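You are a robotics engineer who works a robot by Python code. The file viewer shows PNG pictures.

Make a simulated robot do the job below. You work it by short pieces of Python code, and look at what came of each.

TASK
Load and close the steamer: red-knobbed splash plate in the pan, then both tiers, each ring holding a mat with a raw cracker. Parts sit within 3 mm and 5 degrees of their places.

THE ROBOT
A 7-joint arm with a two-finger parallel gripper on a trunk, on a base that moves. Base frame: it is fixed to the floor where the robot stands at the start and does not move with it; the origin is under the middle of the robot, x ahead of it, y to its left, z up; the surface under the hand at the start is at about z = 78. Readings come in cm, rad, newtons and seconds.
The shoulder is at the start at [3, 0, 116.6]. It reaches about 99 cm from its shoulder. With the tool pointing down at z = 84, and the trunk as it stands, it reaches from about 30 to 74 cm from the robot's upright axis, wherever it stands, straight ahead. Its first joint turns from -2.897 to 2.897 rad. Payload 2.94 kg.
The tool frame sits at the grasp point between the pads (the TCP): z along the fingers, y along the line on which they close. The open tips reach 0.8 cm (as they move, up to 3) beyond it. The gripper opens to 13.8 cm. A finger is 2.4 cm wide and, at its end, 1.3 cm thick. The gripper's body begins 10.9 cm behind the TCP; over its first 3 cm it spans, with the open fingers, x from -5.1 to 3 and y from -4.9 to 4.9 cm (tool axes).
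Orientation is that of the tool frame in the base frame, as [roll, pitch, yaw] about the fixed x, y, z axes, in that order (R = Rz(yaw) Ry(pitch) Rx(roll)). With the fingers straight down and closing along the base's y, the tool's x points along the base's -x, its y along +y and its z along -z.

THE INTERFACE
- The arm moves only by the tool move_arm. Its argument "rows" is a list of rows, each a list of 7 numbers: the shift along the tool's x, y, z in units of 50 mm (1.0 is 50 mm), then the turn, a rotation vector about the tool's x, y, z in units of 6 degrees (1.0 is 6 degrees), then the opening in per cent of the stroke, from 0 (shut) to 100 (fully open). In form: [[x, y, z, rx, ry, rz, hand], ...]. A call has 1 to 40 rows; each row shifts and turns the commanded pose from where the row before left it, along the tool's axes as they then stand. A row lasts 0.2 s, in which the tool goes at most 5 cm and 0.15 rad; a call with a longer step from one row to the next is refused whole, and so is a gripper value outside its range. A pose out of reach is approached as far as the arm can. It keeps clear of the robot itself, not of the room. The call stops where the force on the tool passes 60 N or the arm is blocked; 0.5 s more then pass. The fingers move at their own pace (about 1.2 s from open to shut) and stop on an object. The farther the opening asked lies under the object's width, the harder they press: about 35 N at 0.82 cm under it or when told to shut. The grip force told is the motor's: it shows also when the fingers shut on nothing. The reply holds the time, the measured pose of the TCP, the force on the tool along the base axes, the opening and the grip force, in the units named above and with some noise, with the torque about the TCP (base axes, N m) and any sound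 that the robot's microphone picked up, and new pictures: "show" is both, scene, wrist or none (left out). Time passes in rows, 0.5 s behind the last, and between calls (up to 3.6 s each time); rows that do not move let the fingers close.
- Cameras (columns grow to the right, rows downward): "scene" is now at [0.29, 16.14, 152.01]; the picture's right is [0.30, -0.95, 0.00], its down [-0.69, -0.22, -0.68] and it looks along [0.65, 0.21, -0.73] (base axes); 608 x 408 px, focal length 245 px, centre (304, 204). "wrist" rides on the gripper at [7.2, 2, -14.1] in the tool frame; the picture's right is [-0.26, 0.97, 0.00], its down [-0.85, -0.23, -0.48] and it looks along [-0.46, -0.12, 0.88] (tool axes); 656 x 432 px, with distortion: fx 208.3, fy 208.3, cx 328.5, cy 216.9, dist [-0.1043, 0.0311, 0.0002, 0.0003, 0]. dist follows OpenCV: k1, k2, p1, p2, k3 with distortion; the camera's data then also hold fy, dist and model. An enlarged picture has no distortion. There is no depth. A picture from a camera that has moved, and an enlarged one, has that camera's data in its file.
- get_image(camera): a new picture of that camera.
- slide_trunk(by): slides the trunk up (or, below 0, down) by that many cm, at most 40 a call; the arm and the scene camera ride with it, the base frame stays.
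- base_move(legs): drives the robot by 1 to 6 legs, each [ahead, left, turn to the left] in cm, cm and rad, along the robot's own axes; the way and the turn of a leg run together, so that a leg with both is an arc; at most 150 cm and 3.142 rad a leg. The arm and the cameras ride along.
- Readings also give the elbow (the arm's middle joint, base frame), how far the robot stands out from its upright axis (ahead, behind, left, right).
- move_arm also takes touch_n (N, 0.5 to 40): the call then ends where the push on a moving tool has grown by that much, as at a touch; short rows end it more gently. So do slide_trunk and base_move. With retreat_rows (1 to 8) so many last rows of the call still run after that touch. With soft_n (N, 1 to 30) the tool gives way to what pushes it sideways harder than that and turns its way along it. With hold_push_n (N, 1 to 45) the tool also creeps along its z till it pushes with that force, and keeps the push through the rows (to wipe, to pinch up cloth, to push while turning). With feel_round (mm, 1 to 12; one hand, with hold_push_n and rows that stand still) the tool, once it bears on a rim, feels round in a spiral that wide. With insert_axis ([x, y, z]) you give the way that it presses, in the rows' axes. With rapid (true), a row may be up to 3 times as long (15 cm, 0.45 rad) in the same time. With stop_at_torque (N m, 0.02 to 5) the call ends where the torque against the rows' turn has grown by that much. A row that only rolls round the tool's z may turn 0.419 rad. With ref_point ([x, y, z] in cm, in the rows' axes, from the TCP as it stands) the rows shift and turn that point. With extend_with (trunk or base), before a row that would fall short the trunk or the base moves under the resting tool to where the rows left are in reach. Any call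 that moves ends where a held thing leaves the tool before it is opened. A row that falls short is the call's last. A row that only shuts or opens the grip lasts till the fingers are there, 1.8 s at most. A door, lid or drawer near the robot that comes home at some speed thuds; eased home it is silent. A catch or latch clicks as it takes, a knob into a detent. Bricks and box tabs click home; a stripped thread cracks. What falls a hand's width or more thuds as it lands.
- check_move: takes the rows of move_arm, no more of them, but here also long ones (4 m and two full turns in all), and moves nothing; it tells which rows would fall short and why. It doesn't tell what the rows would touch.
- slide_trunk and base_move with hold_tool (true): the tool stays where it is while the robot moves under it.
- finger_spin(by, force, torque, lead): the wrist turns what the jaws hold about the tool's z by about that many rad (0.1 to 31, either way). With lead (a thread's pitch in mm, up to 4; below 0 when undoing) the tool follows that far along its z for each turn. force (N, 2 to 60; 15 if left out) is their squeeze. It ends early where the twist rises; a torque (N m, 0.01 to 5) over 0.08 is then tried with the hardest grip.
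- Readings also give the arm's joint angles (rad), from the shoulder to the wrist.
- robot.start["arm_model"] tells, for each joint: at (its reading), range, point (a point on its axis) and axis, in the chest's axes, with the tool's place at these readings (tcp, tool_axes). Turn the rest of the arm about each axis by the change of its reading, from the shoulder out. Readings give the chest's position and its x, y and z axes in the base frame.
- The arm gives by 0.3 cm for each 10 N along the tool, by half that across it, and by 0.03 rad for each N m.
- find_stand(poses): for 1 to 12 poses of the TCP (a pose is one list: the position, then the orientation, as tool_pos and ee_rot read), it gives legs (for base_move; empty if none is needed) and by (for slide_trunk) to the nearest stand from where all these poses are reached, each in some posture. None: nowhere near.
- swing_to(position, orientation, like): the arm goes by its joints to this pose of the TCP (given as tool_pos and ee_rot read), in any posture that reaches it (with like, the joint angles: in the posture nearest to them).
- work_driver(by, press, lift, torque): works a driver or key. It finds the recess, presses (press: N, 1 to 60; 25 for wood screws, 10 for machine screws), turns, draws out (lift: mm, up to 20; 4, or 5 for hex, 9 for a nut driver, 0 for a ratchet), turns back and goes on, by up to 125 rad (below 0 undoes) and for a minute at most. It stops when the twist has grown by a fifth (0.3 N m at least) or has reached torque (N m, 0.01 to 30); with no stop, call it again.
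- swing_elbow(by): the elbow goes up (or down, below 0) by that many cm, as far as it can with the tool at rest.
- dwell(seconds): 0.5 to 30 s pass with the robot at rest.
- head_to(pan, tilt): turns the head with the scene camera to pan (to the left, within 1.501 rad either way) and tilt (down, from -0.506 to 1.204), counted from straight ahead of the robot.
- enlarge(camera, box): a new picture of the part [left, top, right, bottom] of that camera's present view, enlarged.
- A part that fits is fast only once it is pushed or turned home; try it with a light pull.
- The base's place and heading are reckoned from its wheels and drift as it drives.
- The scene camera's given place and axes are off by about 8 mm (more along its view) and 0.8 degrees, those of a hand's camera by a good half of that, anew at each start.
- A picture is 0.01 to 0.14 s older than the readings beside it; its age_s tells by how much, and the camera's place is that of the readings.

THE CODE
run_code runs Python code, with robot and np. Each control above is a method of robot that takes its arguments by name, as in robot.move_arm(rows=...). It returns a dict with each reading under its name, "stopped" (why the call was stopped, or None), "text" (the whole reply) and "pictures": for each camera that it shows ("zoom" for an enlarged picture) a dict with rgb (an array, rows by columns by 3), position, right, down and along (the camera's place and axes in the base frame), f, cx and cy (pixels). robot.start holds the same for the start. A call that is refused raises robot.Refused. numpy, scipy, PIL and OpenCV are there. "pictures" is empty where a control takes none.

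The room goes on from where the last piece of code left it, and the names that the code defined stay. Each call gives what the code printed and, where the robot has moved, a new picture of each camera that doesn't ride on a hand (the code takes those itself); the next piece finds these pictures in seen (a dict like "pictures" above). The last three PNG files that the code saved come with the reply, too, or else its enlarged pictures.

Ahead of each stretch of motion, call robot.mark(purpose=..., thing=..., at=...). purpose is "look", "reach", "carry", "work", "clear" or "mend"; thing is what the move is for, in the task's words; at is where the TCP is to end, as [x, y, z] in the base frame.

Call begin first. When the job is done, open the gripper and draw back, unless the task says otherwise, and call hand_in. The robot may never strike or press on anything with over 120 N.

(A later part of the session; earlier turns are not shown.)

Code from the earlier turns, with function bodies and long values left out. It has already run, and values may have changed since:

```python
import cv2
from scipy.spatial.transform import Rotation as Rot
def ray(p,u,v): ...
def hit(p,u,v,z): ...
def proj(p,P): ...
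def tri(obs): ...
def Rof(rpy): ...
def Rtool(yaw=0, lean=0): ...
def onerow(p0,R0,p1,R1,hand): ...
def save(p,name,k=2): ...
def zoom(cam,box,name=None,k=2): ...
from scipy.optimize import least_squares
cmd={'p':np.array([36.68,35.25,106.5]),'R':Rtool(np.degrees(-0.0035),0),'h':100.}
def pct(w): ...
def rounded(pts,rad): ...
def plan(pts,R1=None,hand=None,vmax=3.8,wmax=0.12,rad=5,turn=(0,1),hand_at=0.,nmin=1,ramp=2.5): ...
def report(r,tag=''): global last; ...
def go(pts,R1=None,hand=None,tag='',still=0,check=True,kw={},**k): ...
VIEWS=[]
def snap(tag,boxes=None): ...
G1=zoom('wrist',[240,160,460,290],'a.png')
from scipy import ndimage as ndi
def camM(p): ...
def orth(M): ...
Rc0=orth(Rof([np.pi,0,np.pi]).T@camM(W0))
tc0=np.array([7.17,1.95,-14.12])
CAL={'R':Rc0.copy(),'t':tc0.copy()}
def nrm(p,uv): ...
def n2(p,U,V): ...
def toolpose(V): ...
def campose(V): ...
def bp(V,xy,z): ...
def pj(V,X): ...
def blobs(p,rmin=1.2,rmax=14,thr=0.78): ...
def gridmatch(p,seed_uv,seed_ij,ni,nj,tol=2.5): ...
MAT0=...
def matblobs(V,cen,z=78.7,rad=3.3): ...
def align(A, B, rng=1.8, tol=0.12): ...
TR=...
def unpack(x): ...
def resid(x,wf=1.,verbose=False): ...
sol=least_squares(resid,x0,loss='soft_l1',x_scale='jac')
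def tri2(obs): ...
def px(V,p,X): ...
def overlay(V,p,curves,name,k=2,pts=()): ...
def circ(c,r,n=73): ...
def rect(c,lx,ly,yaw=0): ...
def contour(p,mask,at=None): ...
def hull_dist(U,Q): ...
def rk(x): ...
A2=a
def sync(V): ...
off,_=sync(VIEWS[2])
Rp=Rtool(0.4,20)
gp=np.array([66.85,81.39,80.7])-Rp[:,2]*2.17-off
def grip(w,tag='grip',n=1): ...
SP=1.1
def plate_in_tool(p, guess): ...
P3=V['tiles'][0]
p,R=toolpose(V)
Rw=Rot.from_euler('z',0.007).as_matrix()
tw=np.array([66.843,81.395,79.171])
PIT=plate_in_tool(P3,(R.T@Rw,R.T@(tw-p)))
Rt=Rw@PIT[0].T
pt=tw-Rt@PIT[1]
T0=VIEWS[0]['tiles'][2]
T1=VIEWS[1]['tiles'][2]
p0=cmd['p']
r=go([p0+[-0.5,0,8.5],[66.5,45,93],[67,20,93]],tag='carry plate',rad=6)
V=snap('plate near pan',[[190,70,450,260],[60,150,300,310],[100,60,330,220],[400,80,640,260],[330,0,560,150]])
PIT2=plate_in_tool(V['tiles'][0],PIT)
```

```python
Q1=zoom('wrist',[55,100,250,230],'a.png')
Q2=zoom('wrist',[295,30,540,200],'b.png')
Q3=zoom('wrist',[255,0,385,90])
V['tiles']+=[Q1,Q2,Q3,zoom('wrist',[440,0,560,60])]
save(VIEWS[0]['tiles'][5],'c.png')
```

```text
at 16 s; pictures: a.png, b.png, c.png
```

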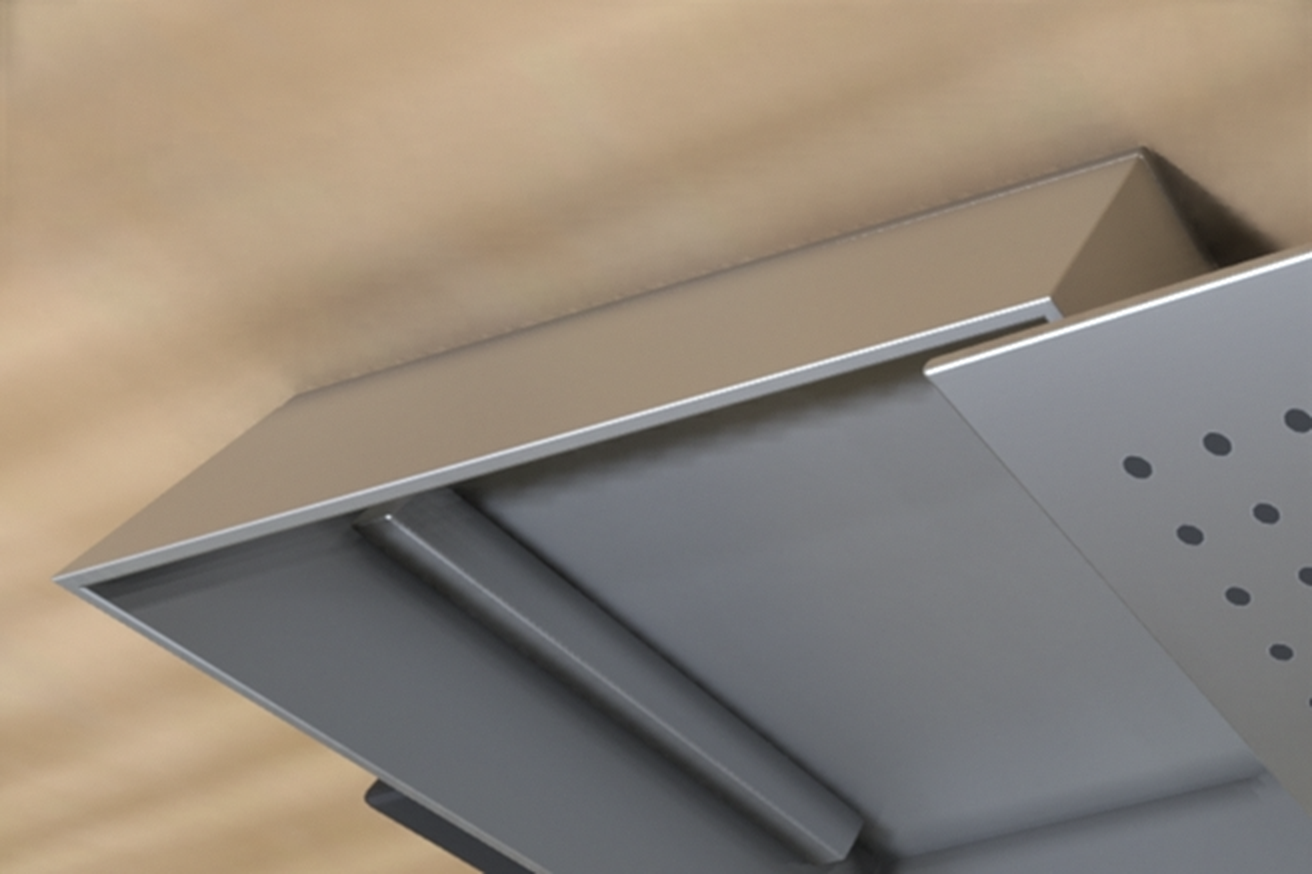

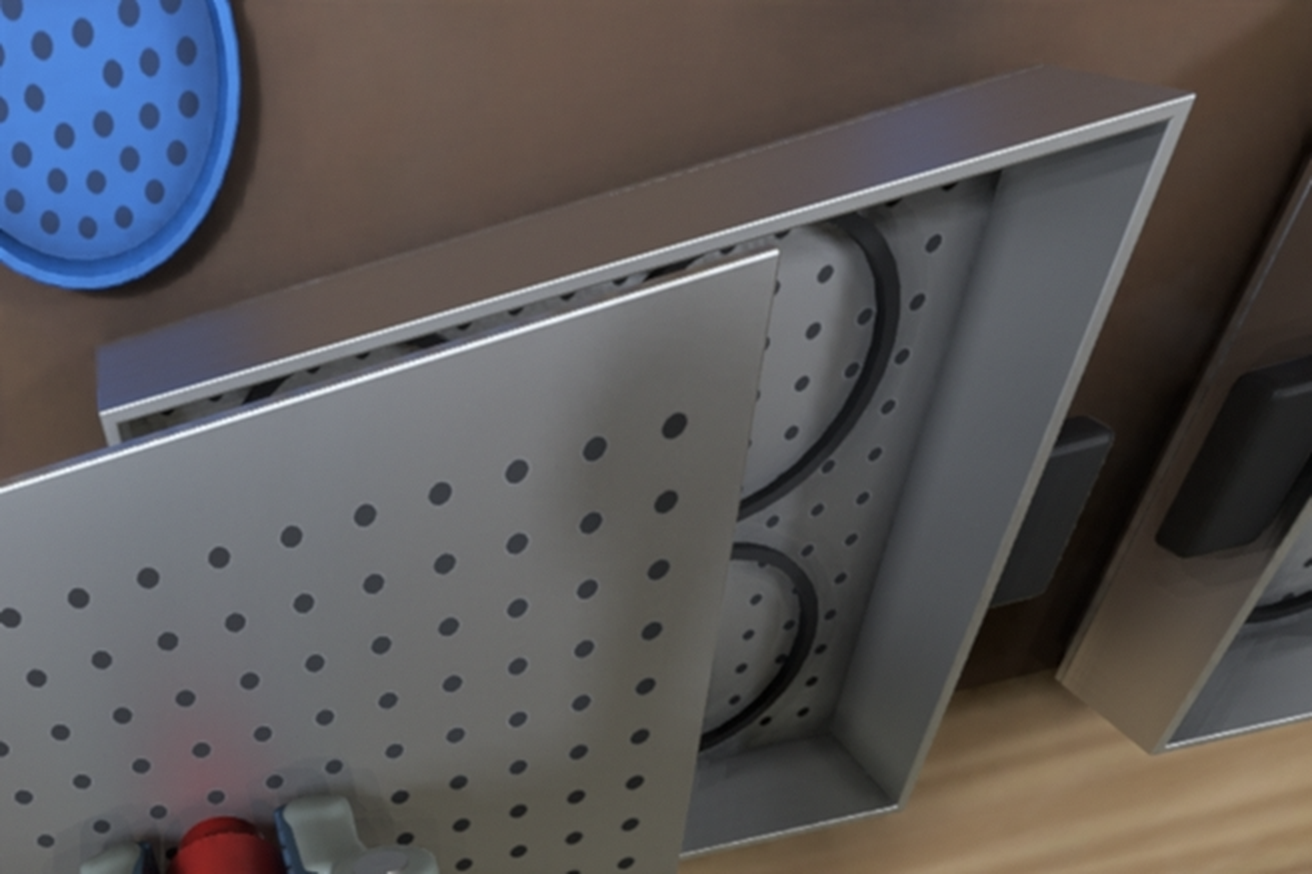

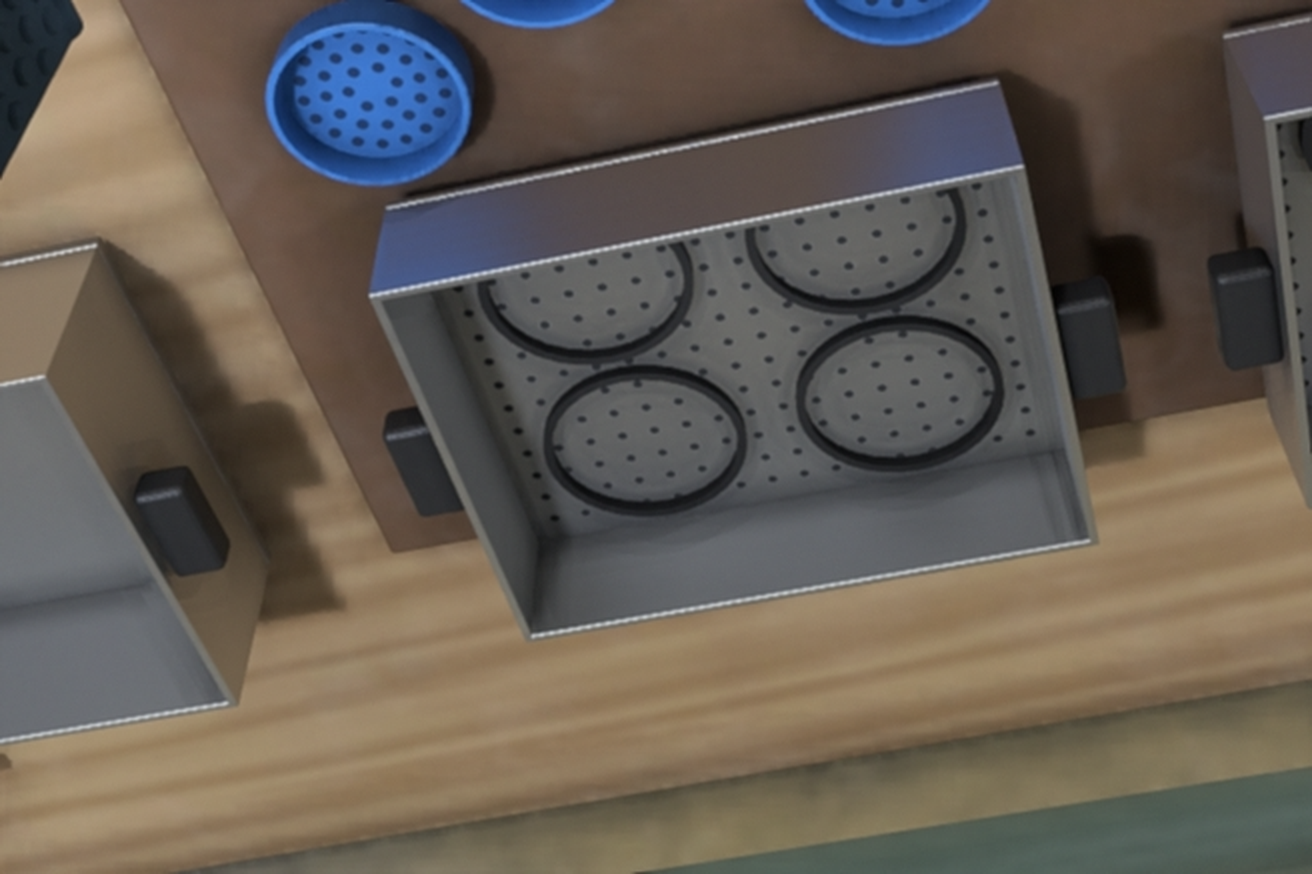

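```python
T05=VIEWS[0]['tiles'][5];Q0=VIEWS[4]['tiles'][1]
BO=[]
def addb(v,p,L):
    for o,sx,sy,lv,U,W in L: BO.append((v,o,sx,sy,lv,n2(p,U,W)))
addb(0,T05,[('B',-1,-1,'t',369,296),('B',-1,1,'t',1024,164),('B',1,1,'t',1097,543),('B',1,-1,'t',529,640),('B',-1,-1,'b',386,208),('B',-1,1,'b',998,80),('A',-1,-1,'b',1224,35),('A',-1,-1,'t',1264,120),('P',-1,1,'b',99,242),('P',-1,1,'t',47,376),('P',1,1,'t',238,706)])
addb(0,T0,[('P',-1,1,'t',1209,358),('P',1,-1,'t',915,744)])
addb(1,T1,[('B',-1,-1,'t',283,199),('B',-1,1,'t',1035,31),('B',1,-1,'t',717,555),('B',-1,-1,'b',388,84),('P',-1,1,'b',109,125),('P',1,1,'b',521,455),('P',1,1,'t',407,628)])
addb(1,G1,[('A',1,1,'t',888,711),('A',1,-1,'t',369,808)])
addb(2,A2,[('A',-1,1,'t',715,309),('A',-1,-1,'t',34,486),('A',1,-1,'t',630,705),('A',1,1,'t',1101,610),('A',-1,1,'b',787,197),('A',-1,-1,'b',166,366),('A',1,1,'b',1119,506),('B',1,1,'t',481,737),('B',1,-1,'t',78,816)])
addb(4,Q1,[('P',-1,-1,'t',52,579),('P',-1,1,'t',1050,297),('P',-1,1,'b',1143,152),('P',-1,-1,'b',297,395),('P',-1,-1,'i',82,586),('P',-1,1,'i',1046,317)])
addb(4,Q0,[('P',1,-1,'t',636,577)])
addb(4,Q2,[('B',-1,-1,'t',101,412),('B',-1,1,'t',1195,94),('B',1,1,'t',900,809),('B',-1,-1,'b',98,349),('B',-1,1,'b',1042,66),('B',-1,1,'i',1170,119),('A',1,-1,'t',1157,753),('A',1,-1,'b',1057,679)])
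# mat-hole tracks for view 4
def trackpos(t): return np.mean([bp(VIEWS[i],xy,79.27)[0] for i,xy in t.items()],0)
TPs=np.array([trackpos(t) for t in TR])
b=matblobs(VIEWS[4],np.array([58.3,20.8]),79.27);sel=np.nonzero(np.linalg.norm(TPs[:,:2]-[58.3,20.8],axis=1)<3)[0]
ia,ib,t=align(TPs[sel,:2],b[1][:,:2],rng=0.6);print(len(ia),t)
for a_,b_ in zip(ia,ib): TR[sel[a_]][4]=b[0][b_]
def rawpose(V):
    f=V.pop('fit',None);o=toolpose(V)
    if f is not None: V['fit']=f
    return o
TP0=[rawpose(V) for V in VIEWS]
def resid2(x,verbose=False):
    r1=resid(x[:-16],verbose=verbose);d=unpack(x[:-16]);y=x[-16:]
    lx,ly,th,zt,zb,pt_,pb=y[:7];B={'A':y[7:10],'B':y[10:13],'P':y[13:16]};e=[]
    for v,o,sx,sy,lv,xy in BO:
        p,R=TP0[v];dv=d['v'][v];Rv=Rot.from_rotvec(dv[3:]).as_matrix()@R;c0=p+dv[:3]+Rv@d['t'];Rc=Rv@d['R']
        cx,cy,yaw=B[o];k=th if lv=='i' else 0;L=np.array([sx*(lx/2-k),sy*(ly/2-k)])
        z={('P','b'):pb,('P','t'):pt_,('P','i'):pt_}.get((o,lv),zb if lv=='b' else zt)
        X=np.array([cx+np.cos(yaw)*L[0]-np.sin(yaw)*L[1],cy+np.sin(yaw)*L[0]+np.cos(yaw)*L[1],z]);cc=(X-c0)@Rc;e.append(cc[:2]/cc[2]-xy)
    e=np.array(e)
    if verbose: print('box rms',e.std(),np.abs(e).max())
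    return np.r_[r1,e.ravel()/0.0007]
x0=np.r_[sol.x,np.zeros(12),[15.8,18.8,0.25,83.6,79.4,84.0,78.2],[70,54.5,0],[70,29.3,0],[70,0.2,0]]
sol2=least_squares(resid2,x0,loss='soft_l1',x_scale='jac');d=unpack(sol2.x[:-16]);resid2(sol2.x,True)
sd=np.sqrt(np.diag(np.linalg.pinv(sol2.jac.T@sol2.jac)))
print('drot deg',np.degrees(sol2.x[:3]),'t',d['t'],sd[3:6]);print('zm',d['zm'],sd[6],'plate',d['pl']);print('zt',d['zt'],'fg',d['fg']);print(d['v']);print(sol2.x[-16:]);print(sd[-16:])
```

```text
17 [ 0.1   -0.011]
mats rms 0.0033888548820512144 plate rms 0.00012805142983725461 finger rms 0.0028475111721903506
box rms 0.001759047672743113 0.00834951052377525
drot deg [-0.117  0.052 -0.019] t [  7.484   1.425 -13.866] [0.055 0.023 0.133]
zm 79.20376398754595 0.1342004058730361 plate [66.882 81.385 79.111  0.007  1.099]
zt [0.833 2.841 2.978] fg [1.156 1.148 3.306 0.123 1.338 1.388 3.667 1.341 1.501 7.671]
[[-0.018  0.027  0.005 -0.    -0.     0.001]
 [-0.046  0.004 -0.055  0.    -0.    -0.   ]
 [ 0.017 -0.02   0.031  0.    -0.002 -0.   ]
 [-0.    -0.    -0.     0.     0.    -0.   ]
 [ 0.048 -0.01   0.008 -0.001 -0.     0.   ]]
[15.867 18.93   0.25  83.548 79.788 83.917 78.219 70.154 54.543 -0.011 69.891 29.032 -0.012 69.855 -0.072 -0.016]
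[0.029 0.032 0.007 0.133 0.135 0.134 0.138 0.091 0.044 0.002 0.093 0.047 0.001 0.105 0.079 0.002]
at 16 s; pictures: none, as the robot has not moved
```

```python
e=sol2.fun[-2*len(BO):].reshape(-1,2)*0.0007*1000
for b_,ee in zip(BO,e): print(b_[:5],np.round(ee,1))
```

```text
(0, 'B', -1, -1, 't') [ 0.5 -0.6]
(0, 'B', -1, 1, 't') [-0.4  0.8]
(0, 'B', 1, 1, 't') [ 0.8 -0.5]
(0, 'B', 1, -1, 't') [-1.6 -0.1]
(0, 'B', -1, -1, 'b') [ 0.5 -1.1]
(0, 'B', -1, 1, 'b') [0.2 0.6]
(0, 'A', -1, -1, 'b') [-0.  -0.6]
(0, 'A', -1, -1, 't') [ 0.7 -2. ]
(0, 'P', -1, 1, 'b') [-0.2 -0.2]
(0, 'P', -1, 1, 't') [-1.2  0.7]
(0, 'P', 1, 1, 't') [-0.1 -0.1]
(0, 'P', -1, 1, 't') [-0.4 -0.1]
(0, 'P', 1, -1, 't') [-1.7  0.6]
(1, 'B', -1, -1, 't') [ 0.4 -0.2]
(1, 'B', -1, 1, 't') [-1.1  0.1]
(1, 'B', 1, -1, 't') [-1.5 -1.2]
(1, 'B', -1, -1, 'b') [ 1.5 -1.5]
(1, 'P', -1, 1, 'b') [-0.1 -0.4]
(1, 'P', 1, 1, 'b') [ 0.3 -1. ]
(1, 'P', 1, 1, 't') [0.3 0.2]
(1, 'A', 1, 1, 't') [1.9 0.2]
(1, 'A', 1, -1, 't') [-1.6  0.6]
(2, 'A', -1, 1, 't') [-1.3  0.5]
(2, 'A', -1, -1, 't') [ 0.1 -1.4]
(2, 'A', 1, -1, 't') [-0.7  0.8]
(2, 'A', 1, 1, 't') [ 3.2 -0.3]
(2, 'A', -1, 1, 'b') [-2.2  0.8]
(2, 'A', -1, -1, 'b') [ 0.7 -0.5]
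(2, 'A', 1, 1, 'b') [4.1 8.3]
(2, 'B', 1, 1, 't') [-1.7 -0.5]
(2, 'B', 1, -1, 't') [3.4 1.1]
(4, 'P', -1, -1, 't') [ 0.5 -0.3]
(4, 'P', -1, 1, 't') [0.1 0.4]
(4, 'P', -1, 1, 'b') [ 0.9 -1.4]
(4, 'P', -1, -1, 'b') [-6.2  4.7]
(4, 'P', -1, -1, 'i') [0.4 0.1]
(4, 'P', -1, 1, 'i') [ 0.2 -0.6]
(4, 'P', 1, -1, 't') [-2.5  0.4]
(4, 'B', -1, -1, 't') [0.1 0.5]
(4, 'B', -1, 1, 't') [-1.3  1.2]
(4, 'B', 1, 1, 't') [3.8 0.3]
(4, 'B', -1, -1, 'b') [-0.9 -1.4]
(4, 'B', -1, 1, 'b') [ 0.9 -0.4]
(4, 'B', -1, 1, 'i') [-0.  -0.1]
(4, 'A', 1, -1, 't') [-4.3  0.2]
(4, 'A', 1, -1, 'b') [ 3.9 -0.3]
at 16 s; pictures: none, as the robot has not moved
```

```python
CAL['R'],CAL['t']=d['R'],d['t']
for V_,(p,R),v in zip(VIEWS,TP0,d['v']): V_['fit']=(p+v[:3],Rot.from_rotvec(v[3:]).as_matrix()@R)
LX,LY,TH,ZT,ZB,PT,PB=sol2.x[-16:-9];BOX={'A':sol2.x[-9:-6].copy(),'B':sol2.x[-6:-3].copy(),'P':sol2.x[-3:].copy()}
ZM=d['zm'];ZBOARD=78.95
o,R=campose(VIEWS[4]);dd=R@np.r_[n2(Q1,355,527),1];print('ledge at wall',o+dd*((-0.07-9.21+0.1)-o[1])/dd[1])
PIT=plate_in_tool(VIEWS[4]['tiles'][0],PIT2)
def Rz(a): return Rot.from_euler('z',a).as_matrix()
def place_pose(T,Rw,tw):
    R=Rw@T[0].T;return np.array(tw)-R@T[1],R
pp,RR=place_pose(PIT,Rz(-0.015),[69.85,-0.07,85.0]);print(pp)
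robot.mark(purpose='carry',thing='red-knobbed splash plate',at=[float(pp[0]),float(pp[1]),83.6])
r=go([pp+[0,2.5,3.2],pp],RR,tag='over pan',rad=3,vmax=3.2)
V=snap('plate over pan',[[190,70,450,260],[190,100,290,170],[390,40,490,110]]);save(V['full'],'a.png');save(V['tiles'][1],'b.png');save(V['tiles'][2],'c.png')
```

```text
ledge at wall [63.851 -9.18  79.849]
plate fit 118 0.05381977863086838
[68.936 -0.038 88.606]
[over pan] t=18.6 pos=[68.85 -0.19 88.65] err=[-0.086 -0.152  0.044] rerr=[-1. -0.  3.]mrad F=[-0.7, -0.2, -1.6] T=[-0.01, 0.03, -0.02] w=2.4 gf=34.3 chestz=116.68 stop=None ["joints allow a turn about the tool's z of: [4.014, -2.618]"]
at 19 s; pictures: scene, a.png, b.png, c.png
```

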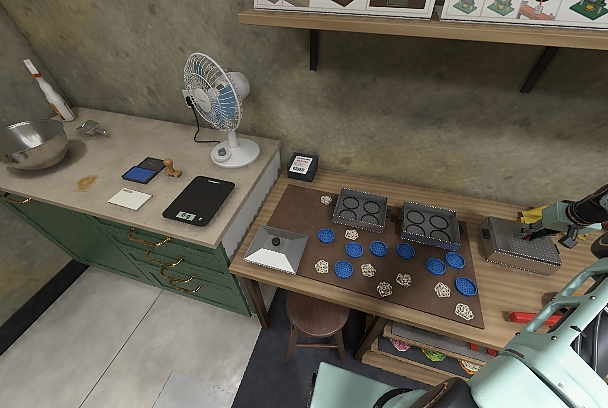

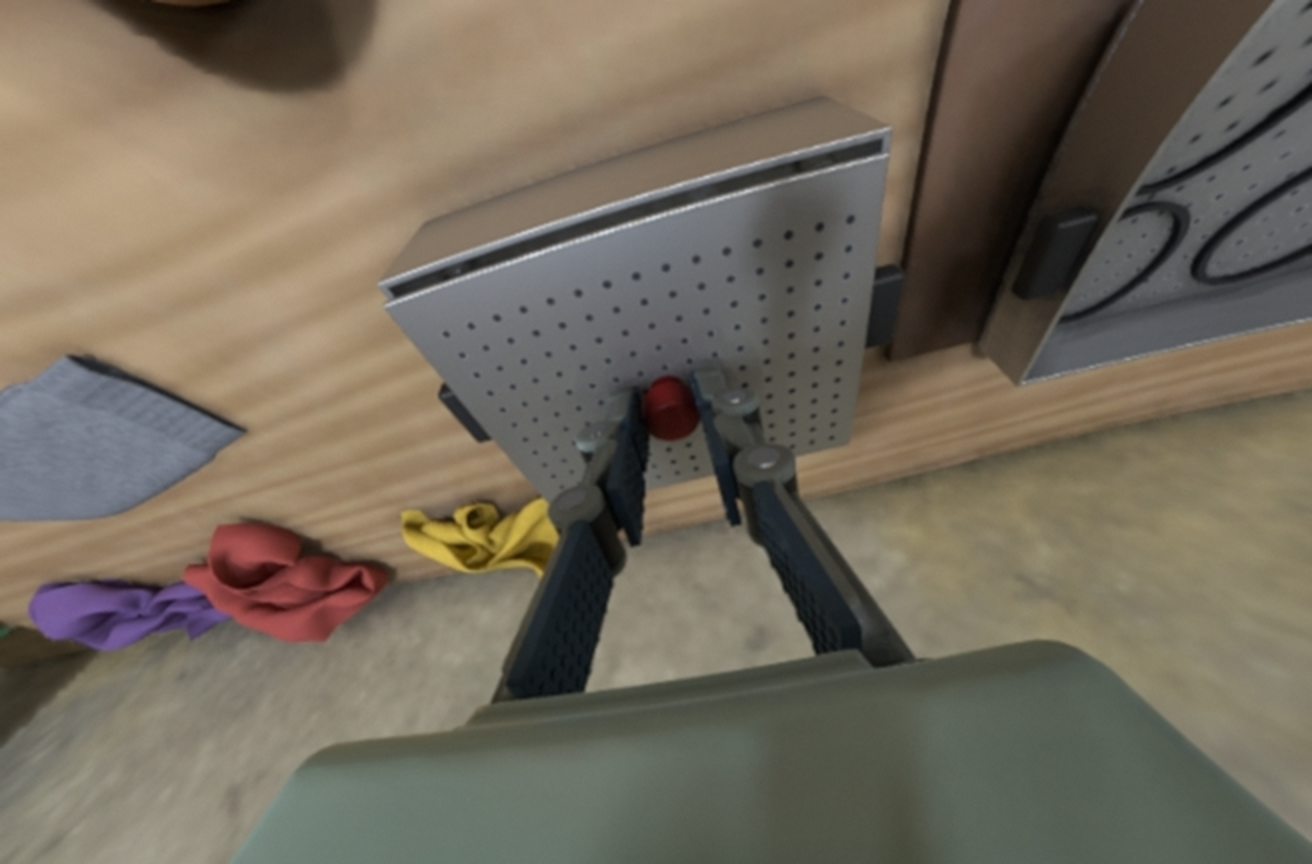

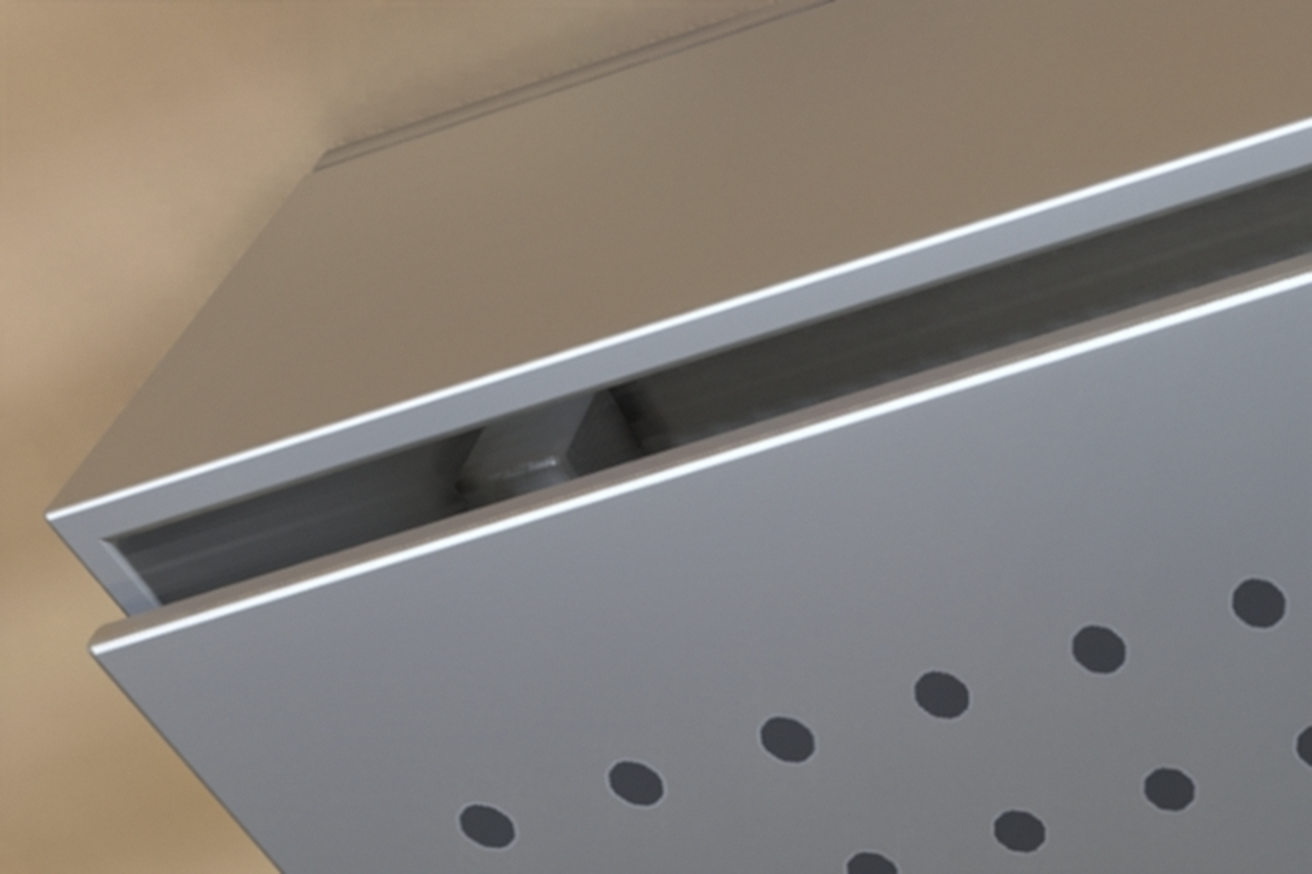

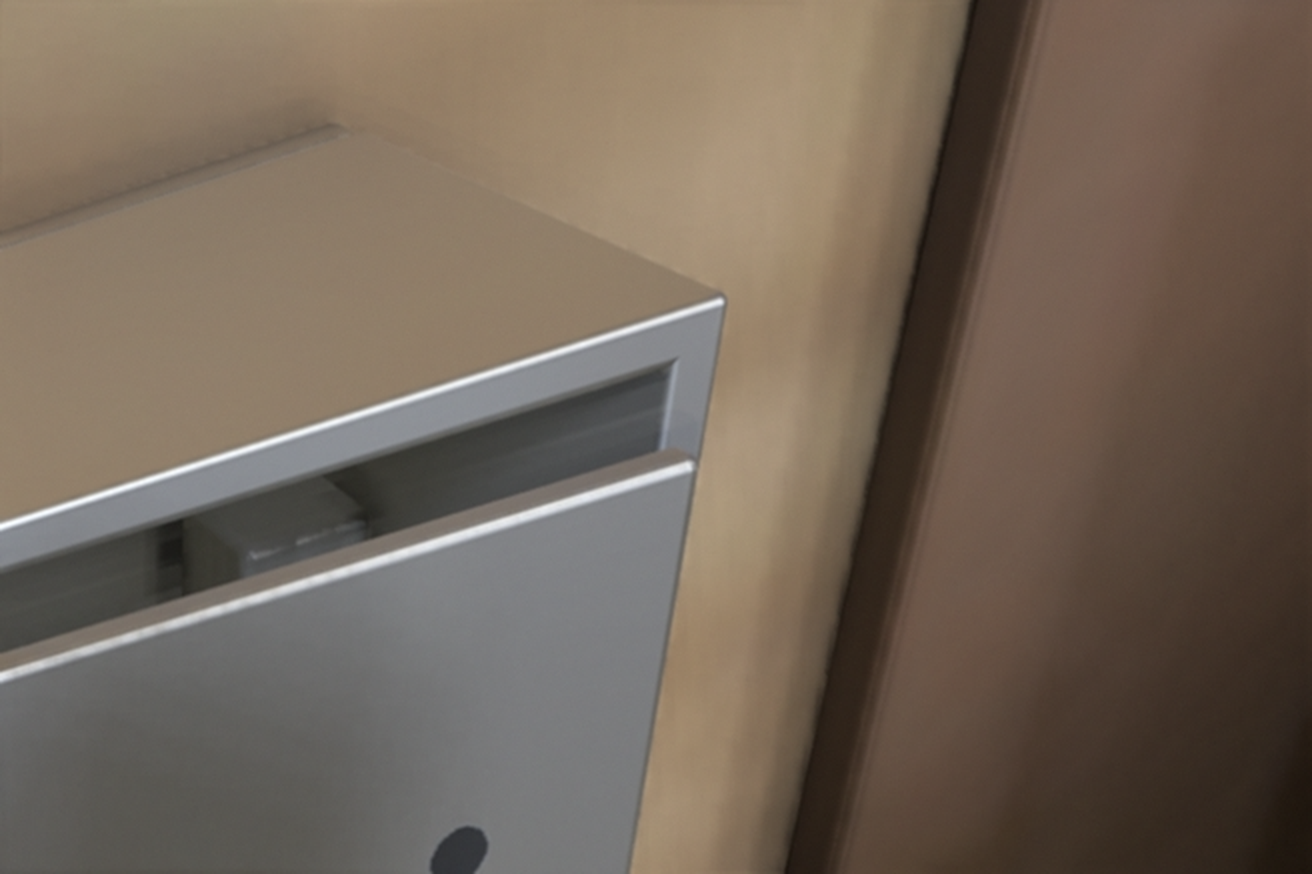

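```python
t1,t2=V['tiles'][1],V['tiles'][2]
p,R=toolpose(V);print('tool',p,'cmd',V['cp'])
pc=p+R@PIT[1];Rpl=R@PIT[0];print('plate centre',pc,Rot.from_matrix(Rpl).as_rotvec())
for z in(83.82,83.92,84.02):
    a=bp(V,n2(t1,45,516),z)[0];b=bp(V,n2(t2,725,296),z)[0];ai=bp(V,n2(t1,112,541),z)[0];bi=bp(V,n2(t2,673,364),z)[0]
    yaw=-np.arctan2((b-a)[0],(b-a)[1]);c=(a+b)/2+Rz(yaw)@[LX/2,0,0]
    print(z,'len',np.linalg.norm(a-b),np.linalg.norm(ai-bi),'centre',c,'yaw',yaw,'inner mid',(ai+bi)/2)
print('plate corners',bp(V,n2(t1,88,651),pc[2]),bp(V,n2(t2,697,464),pc[2]))
print('pan bottom',bp(V,n2(t1,328,149),78.2),bp(V,n2(t2,337,123),78.2))
```

```text
tool [68.899 -0.1   88.577] cmd [68.936 -0.038 88.606]
plate centre [69.816 -0.139 84.972] [-0.002 -0.001 -0.013]
83.82 len 19.01772190343609 18.508697587935895 centre [69.874 -0.059 83.82 ] yaw -0.014113903328399617 inner mid [62.203  0.063 83.82 ]
83.92 len 18.892062938834055 18.386401984559136 centre [69.842 -0.049 83.92 ] yaw -0.014113903328399752 inner mid [62.169  0.073 83.92 ]
84.02 len 18.766403974232045 18.264106381182387 centre [69.81 -0.04 84.02] yaw -0.01411390332839987 inner mid [62.135  0.083 84.02 ]
plate corners [[62.244 -9.031 84.972]] [[62.465  8.941 84.972]]
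pan bottom [[61.698 -9.228 78.2  ]] [[61.989  9.431 78.2  ]]
at 19 s; pictures: none, as the robot has not moved
```

```python
p0=cmd['p'].copy()
r=go([p0+[0.03,0.09,-0.5],p0+[0.03,0.09,-5.3]],tag='lower plate',vmax=0.5,rad=0.3,ramp=1,kw=dict(touch_n=5))
print(r['text'])
V=snap('plate down',[[190,70,450,260]]);save(V['full'],'a.png')
T=plate_in_tool(V['tiles'][0],PIT);print(T[1],Rot.from_matrix(T[0]@PIT[0].T).as_rotvec())
p,R=toolpose(V);print('plate',p+R@T[1],Rot.from_matrix(R@T[0]).as_rotvec())
```

```text
[lower plate] t=21.8 pos=[68.91  0.04 83.74] err=[-0.056 -0.012  0.434] rerr=[-3. -2.  1.]mrad F=[-0.7, 0.2, -0.2] T=[0.04, -0.04, 0.0] w=2.4 gf=34.4 chestz=116.67 stop=stopped in row 12: the force on the tool changed by as much as was asked; the commanded pose now lies on the row's line, as far along as the tool got ["joints allow a turn about the tool's z of: [4.014, -2.618]", "stopped in row 12: the force on the tool changed by as much as was asked; the commanded pose now lies on the row's line, as far along as the tool got"]
time: 21.8
tool_pos: [68.91, 0.04, 83.74]
ee_rot: [-3.138, 0.358, 3.128]
wrist_force: [-0.7, 0.2, -0.2]
torque: [0.04, -0.04, 0.0]
width: 2.4
grasp_force: 34.4
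joint angles: [0.738, 1.316, 0.288, 0.768, -0.079, 0.785, -0.644]
elbow: [31.49, 17.08, 122.68]
joints allow a turn about the tool's z of: [4.014, -2.618]
trunk travel left (down, up): [-38.7, 6.7]
robot x, y, heading: [1.46, 40.58, -0.005]
stands out: [69.6, 28.3, 28.3, 45.4]
chest position: [1.68, 40.7, 116.67]
chest axes: [[1.0, -0.0028, 0.0], [0.0028, 1.0, 0.0], [0.0, 0.0, 1.0]]
head pan, tilt: [0.309, 0.817]
stopped in row 12: the force on the tool changed by as much as was asked; the commanded pose now lies on the row's line, as far along as the tool got
plate fit 115 0.08804808772401082
[ 0.407 -0.012  3.693] [-0.002  0.005  0.001]
plate [69.798  0.014 80.147] [ 0.     0.003 -0.014]
at 22 s; pictures: scene, a.png
```

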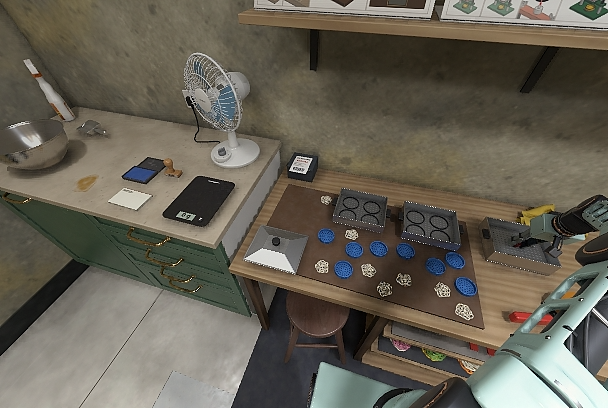

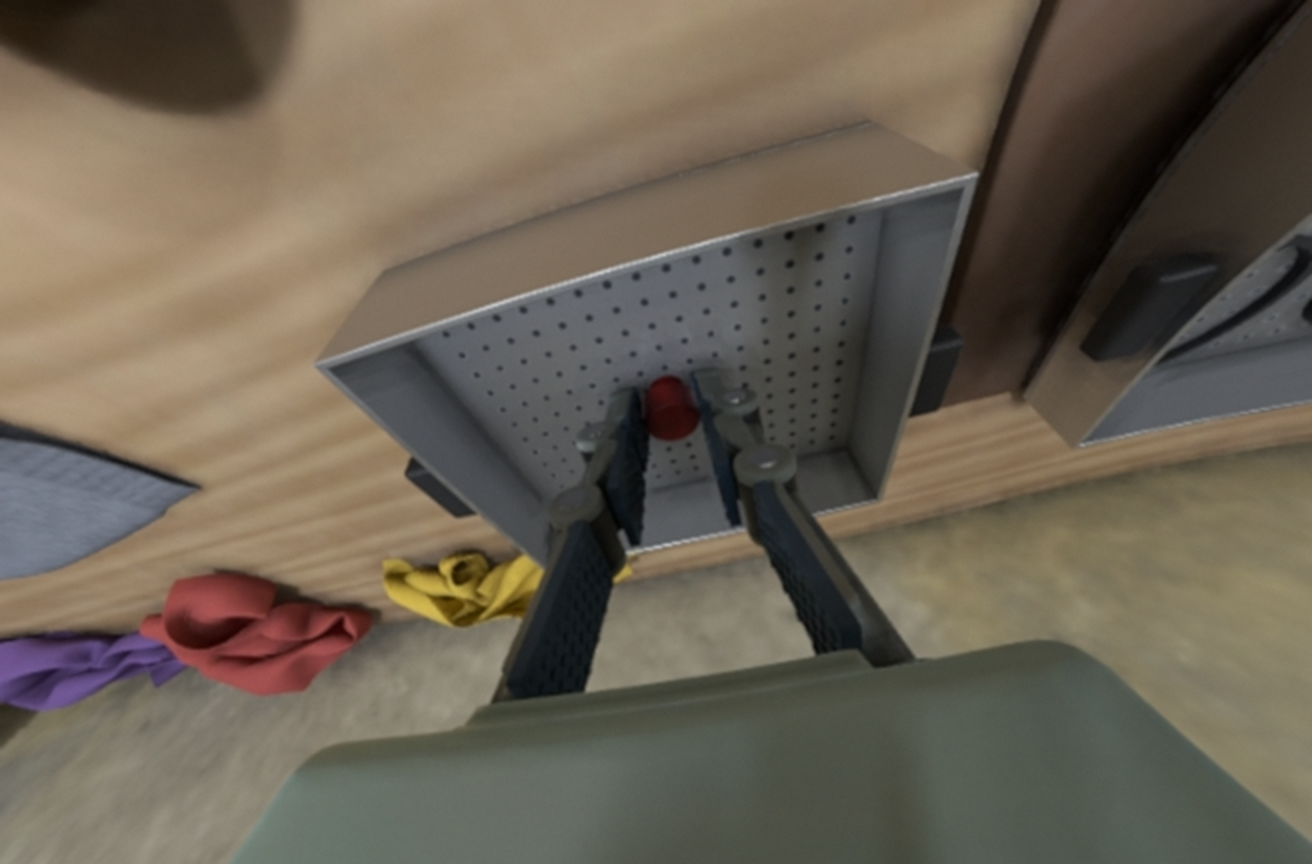

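```python
cmd['p']=np.array([p0[0]+0.03,p0[1]+0.09,83.72])
def bluemask(p):
    im=cv2.GaussianBlur(p['rgb'],(0,0),0.6).astype(float);return (im[...,2]-im[...,0]>0.28*im[...,2])&(im[...,2]>45)
def mat_obs(V,c,r=3.0):
    best=None
    for p in V['tiles']:
        U=px(V,p,np.r_[circ([c[0],c[1],78.95],r+.4,17),circ([c[0],c[1],80.5],r+.4,17)]);h,w=p['rgb'].shape[:2]
        if U.min()<2 or U[:,0].max()>w-3 or U[:,1].max()>h-3: continue
        Q=contour(p,bluemask(p),px(V,p,[c[0],c[1],79.6])[0])
        D=hull_dist(U,Q)
        if D.max()>0: continue
        if best is None or p['f']>best[1]['f']: best=(V,p,Q)
    return best
MC={}
for n,c in MAT0.items():
    bs=[b for V_ in VIEWS[:5] if (b:=matblobs(V_,np.array(c)+[1,0],ZM)) is not None and len(b[0])>12]
    MC[n]=np.array(c)+[0.8,0.1]
MO={n:[o for V_ in (VIEWS[0],VIEWS[1],VIEWS[2],VIEWS[4]) if (o:=mat_obs(V_,MC[n],3.3)) is not None] for n in MC}
print({n:[o[0]['tag'] for o in v] for n,v in MO.items()})
names=[n for n in MO if MO[n]]
def rm(x):
    out=[]
    for k,n in enumerate(names):
        c=x[4+2*k:6+2*k]
        for V_,p,Q in MO[n]:
            out.append(hull_dist(px(V_,p,np.r_[circ([*c,x[0]],x[2]),circ([*c,x[1]],x[3])]),Q[::3])+0.5)
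    return np.concatenate(out)
sm=least_squares(rm,np.r_[80.4,78.95,3,3,np.concatenate([MC[n] for n in names])],loss='soft_l1')
print(sm.x[:4],sm.fun.std())
for k,n in enumerate(names): MC[n]=sm.x[4+2*k:6+2*k];print(n,MC[n])
V4=VIEWS[4];c=MC['m6']
overlay(V4,Q3,[circ([*c,sm.x[0]],sm.x[2]),circ([*c,sm.x[1]],sm.x[3]),circ([*c,sm.x[0]],sm.x[2]-0.2),circ([*c,ZM],sm.x[2]-0.2)],'a.png')
def ringc(o,sx,sy,dx=3.6,dy=4.0):
    b=BOX[o];return b[:2]+(Rz(b[2])@[sx*dx,sy*dy,0])[:2]
overlay(VIEWS[0],T05,[circ([*ringc('B',sx,sy),80.4],r_) for sx in(-1,1) for sy in(-1,1) for r_ in(3.15,3.45)]+[rect([*BOX['B'][:2],ZT],LX,LY,BOX['B'][2])],'b.png')
```

```text
{'m1': ['start', 'mid', 'preplate'], 'm2': ['mid'], 'm3': [], 'm4': [], 'm5': [], 'm6': [], 'm7': [], 'm8': ['mid']}
[80.111 78.892  3.024  2.985] 8.655160495453769
m1 [55.084 64.789]
m2 [51.996 53.979]
m8 [43.472 56.179]
at 22 s; pictures: a.png, b.png
```

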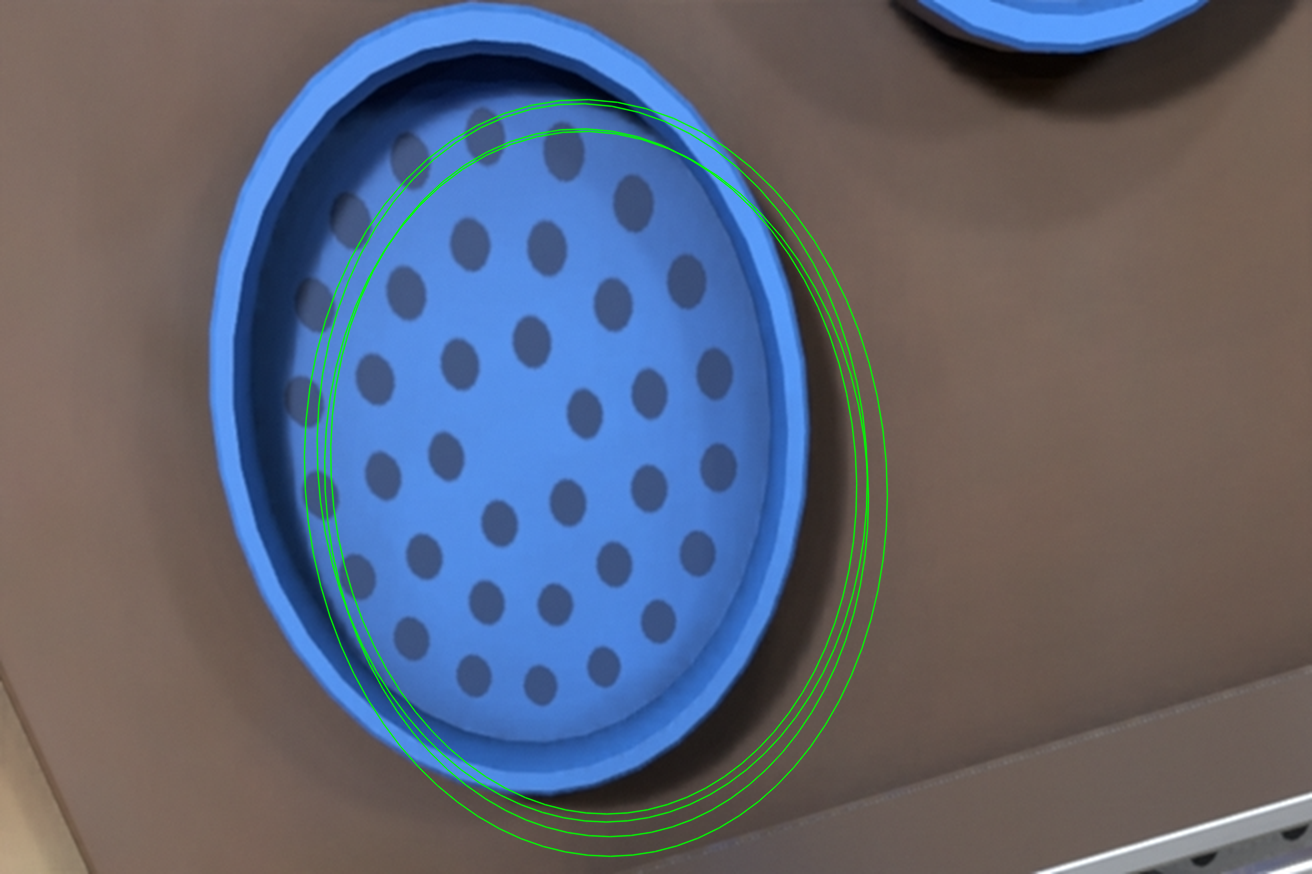

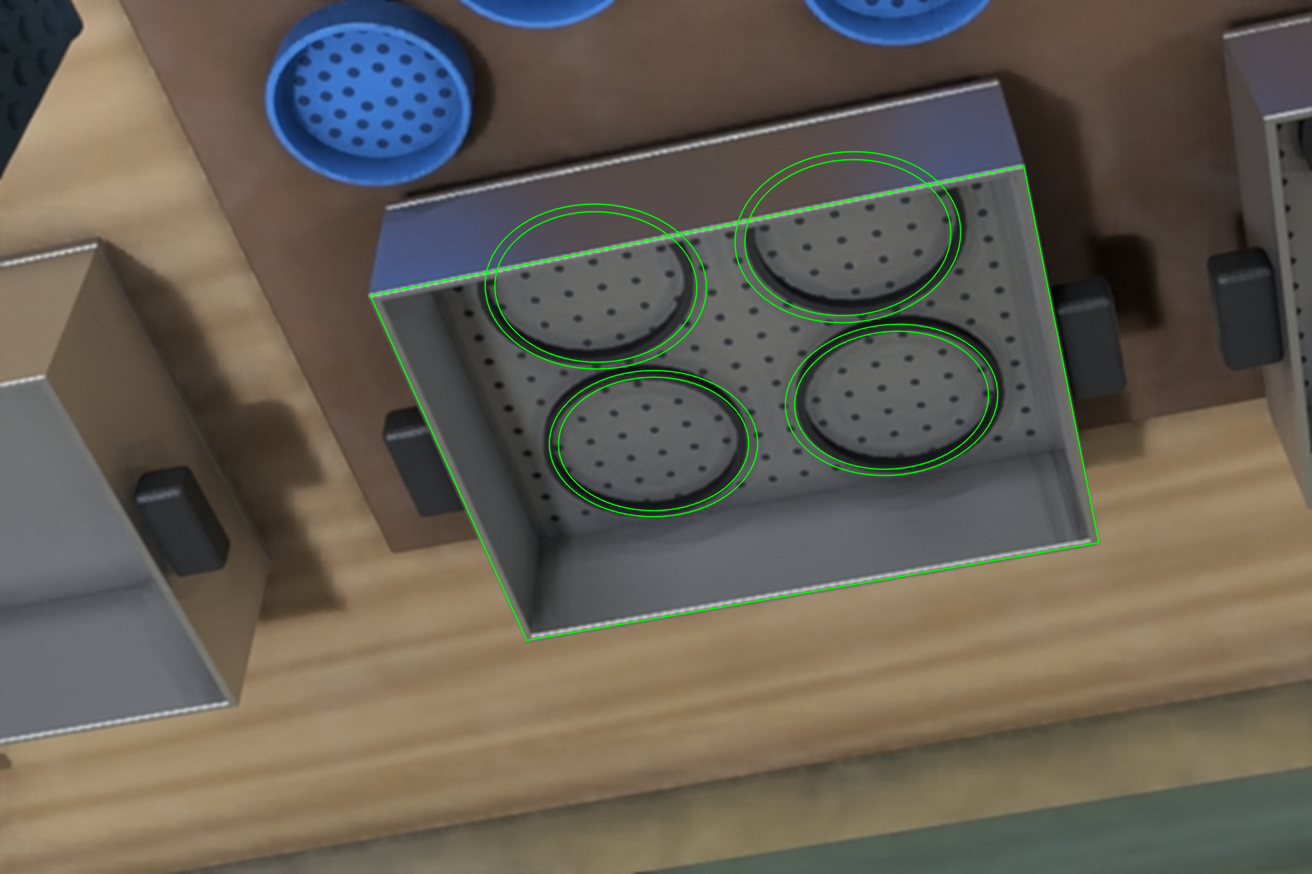

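```python
def hole_centre(X,c0,radii=None):
    # X: holes (n,2); grid search then refine
    rr=np.array(radii if radii is not None else RH);best=None
    g=np.stack(np.meshgrid(np.arange(-1.6,1.6,.08),np.arange(-1.6,1.6,.08)),-1).reshape(-1,2)+c0
    D=np.linalg.norm(X[None]-g[:,None],axis=2);sc=np.exp(-(np.abs(D[...,None]-rr).min(2)/.08)**2).sum(1);c=g[sc.argmax()]
    s=least_squares(lambda c:(lambda D:(D[:,None]-rr)[np.arange(len(D)),np.abs(D[:,None]-rr).argmin(1)])(np.linalg.norm(X-c,axis=1)),c,loss='soft_l1',f_scale=0.02)
    return s.x,np.median(np.abs(s.fun))
X=matblobs(V4,np.array([58.1,20.7]),ZM)[1][:,:2];print(len(X))
D=np.linalg.norm(X-X.mean(0),axis=1);inner=X[np.argsort(D)[:6]];c=inner.mean(0);print(c,np.sort(np.linalg.norm(X-c,axis=1)))
D=np.linalg.norm(X-c,axis=1);RH=[D[D<1.1].mean(),D[(D>1.1)&(D<1.85)].mean(),D[D>1.85].mean()];print(RH)
for n,c in MAT0.items():
    cs=[]
    for V_ in (VIEWS[0],VIEWS[1],VIEWS[2],VIEWS[4]):
        b=matblobs(V_,np.array(c)+[0.5,0],ZM)
        if b is not None and len(b[0])>15: cs.append(hole_centre(b[1][:,:2],b[1][:,:2].mean(0))[0])
    MC[n]=np.mean(cs,0);print(n,np.array(cs).tolist())
MO={n:[o for V_ in (VIEWS[0],VIEWS[1],VIEWS[2],VIEWS[4]) if (o:=mat_obs(V_,MC[n],2.9)) is not None] for n in MC}
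def rm(x):
    return np.concatenate([hull_dist(px(V_,p,np.r_[circ([*MC[n],x[0]],x[2]),circ([*MC[n],x[1]],x[3])]),Q[::3])+0.5 for n in MO for V_,p,Q in MO[n]])
sm=least_squares(rm,[80.2,78.95,3,3],loss='cauchy');print(sm.x,np.median(np.abs(sm.fun)),sum(len(v) for v in MO.values()))
c=MC['m6'];overlay(V4,Q3,[circ([*c,sm.x[0]],sm.x[2]),circ([*c,sm.x[1]],sm.x[3]),circ([*c,sm.x[0]],sm.x[2]-0.25),circ([*c,ZM],sm.x[2]-0.25)],'a.png')
# rings: dark pixels near each ring
def darkpts(V,p,c,z,R=3.25):
    g=cv2.GaussianBlur(p['rgb'].astype(np.float32).mean(2),(0,0),0.8)
    bg=cv2.morphologyEx(g,cv2.MORPH_CLOSE,cv2.getStructuringElement(cv2.MORPH_ELLIPSE,(27,27)))
    m=(g<0.62*bg)&(g<62);lab,n=ndi.label(m);sz=np.bincount(lab.ravel());m&=sz[lab]>150
    ys,xs=np.nonzero(m);xy=nrm(p,np.c_[xs,ys]);X=bp(V,xy,z);ok=np.abs(np.linalg.norm(X[:,:2]-c,axis=1)-R)<0.42
    return xy[ok]
RV=[('B',VIEWS[0],T05),('B',VIEWS[1],T1),('A',VIEWS[1],G1),('A',VIEWS[2],A2),('B',V4,Q2),('A',VIEWS[0],VIEWS[0]['tiles'][8])]
x=np.array([3.5,4.25,80.15,3.2,0,0,0,0])
for it in range(3):
    RO=[(o,V_,sx,sy,darkpts(V_,p,ringc(o,sx,sy,x[0],x[1])+(x[4:6] if o=='A' else x[6:8]),x[2],x[3])) for o,V_,p in RV for sx in(-1,1) for sy in(-1,1)]
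    f=lambda x:np.concatenate([np.linalg.norm(bp(V_,xy[::3],x[2])[:,:2]-ringc(o,sx,sy,x[0],x[1])-(x[4:6] if o=='A' else x[6:8]),axis=1)-x[3] for o,V_,sx,sy,xy in RO if len(xy)>30])
    s=least_squares(f,x,loss='soft_l1',f_scale=0.2);x=s.x;print(x,s.fun.std())
RG=x.copy()
overlay(VIEWS[1],G1,[circ([*(ringc('A',sx,sy,x[0],x[1])+x[4:6]),x[2]],x[3]) for sx in(-1,1) for sy in(-1,1)],'b.png')
overlay(V4,Q2,[circ([*(ringc('B',sx,sy,x[0],x[1])+x[6:8]),x[2]],x[3]+k) for sx in(-1,1) for sy in(1,) for k in(-.15,.15)],'c.png')
```

```text
33
[57.805 20.539] [0.755 0.755 0.755 0.755 0.76  0.76  1.46  1.46  1.461 1.462 1.464 1.465 1.466 1.466 1.467 1.467 1.467 1.468 2.1   2.154 2.157 2.157 2.16  2.16
 2.16  2.16  2.161 2.161 2.162 2.169 2.169 2.17  2.172]
[np.float64(0.7568961039941732), np.float64(1.464371716483581), np.float64(2.1580089479723443)]
m1 [[55.07406954428896, 64.79427116827773], [55.07423243950762, 64.78781444045572]]
m2 [[51.99183232067645, 53.97852807708087]]
m3 [[54.9451582082563, 45.76622083455337], [54.94535652856695, 45.76263563262331]]
m4 [[56.794959570434074, 36.66539926686427], [56.7976855239839, 36.6650056429177]]
m5 [[53.51285174093443, 26.984417698532024], [53.518054141723866, 26.988380851333094]]
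m6 [[57.81319433145331, 20.537351342668412], [57.79765946206484, 20.53833007440071], [57.80654961718381, 20.540226537101642]]
m7 [[48.771123063417654, 18.350125078592804]]
m8 [[43.47292479995423, 56.179874365254854], [43.466363684497594, 56.17786636770256]]
[80.134 78.907  3.023  2.988] 0.36171950991487734 11
[ 3.653  4.289 80.076  3.231  0.044 -0.026  0.037 -0.008] 0.17603053444271893
[ 3.693  4.299 80.055  3.243  0.052 -0.025  0.045 -0.014] 0.18574260857217295
[ 3.7    4.305 80.045  3.247  0.059 -0.023  0.055 -0.015] 0.18598684483248576
at 22 s; pictures: a.png, b.png, c.png
```

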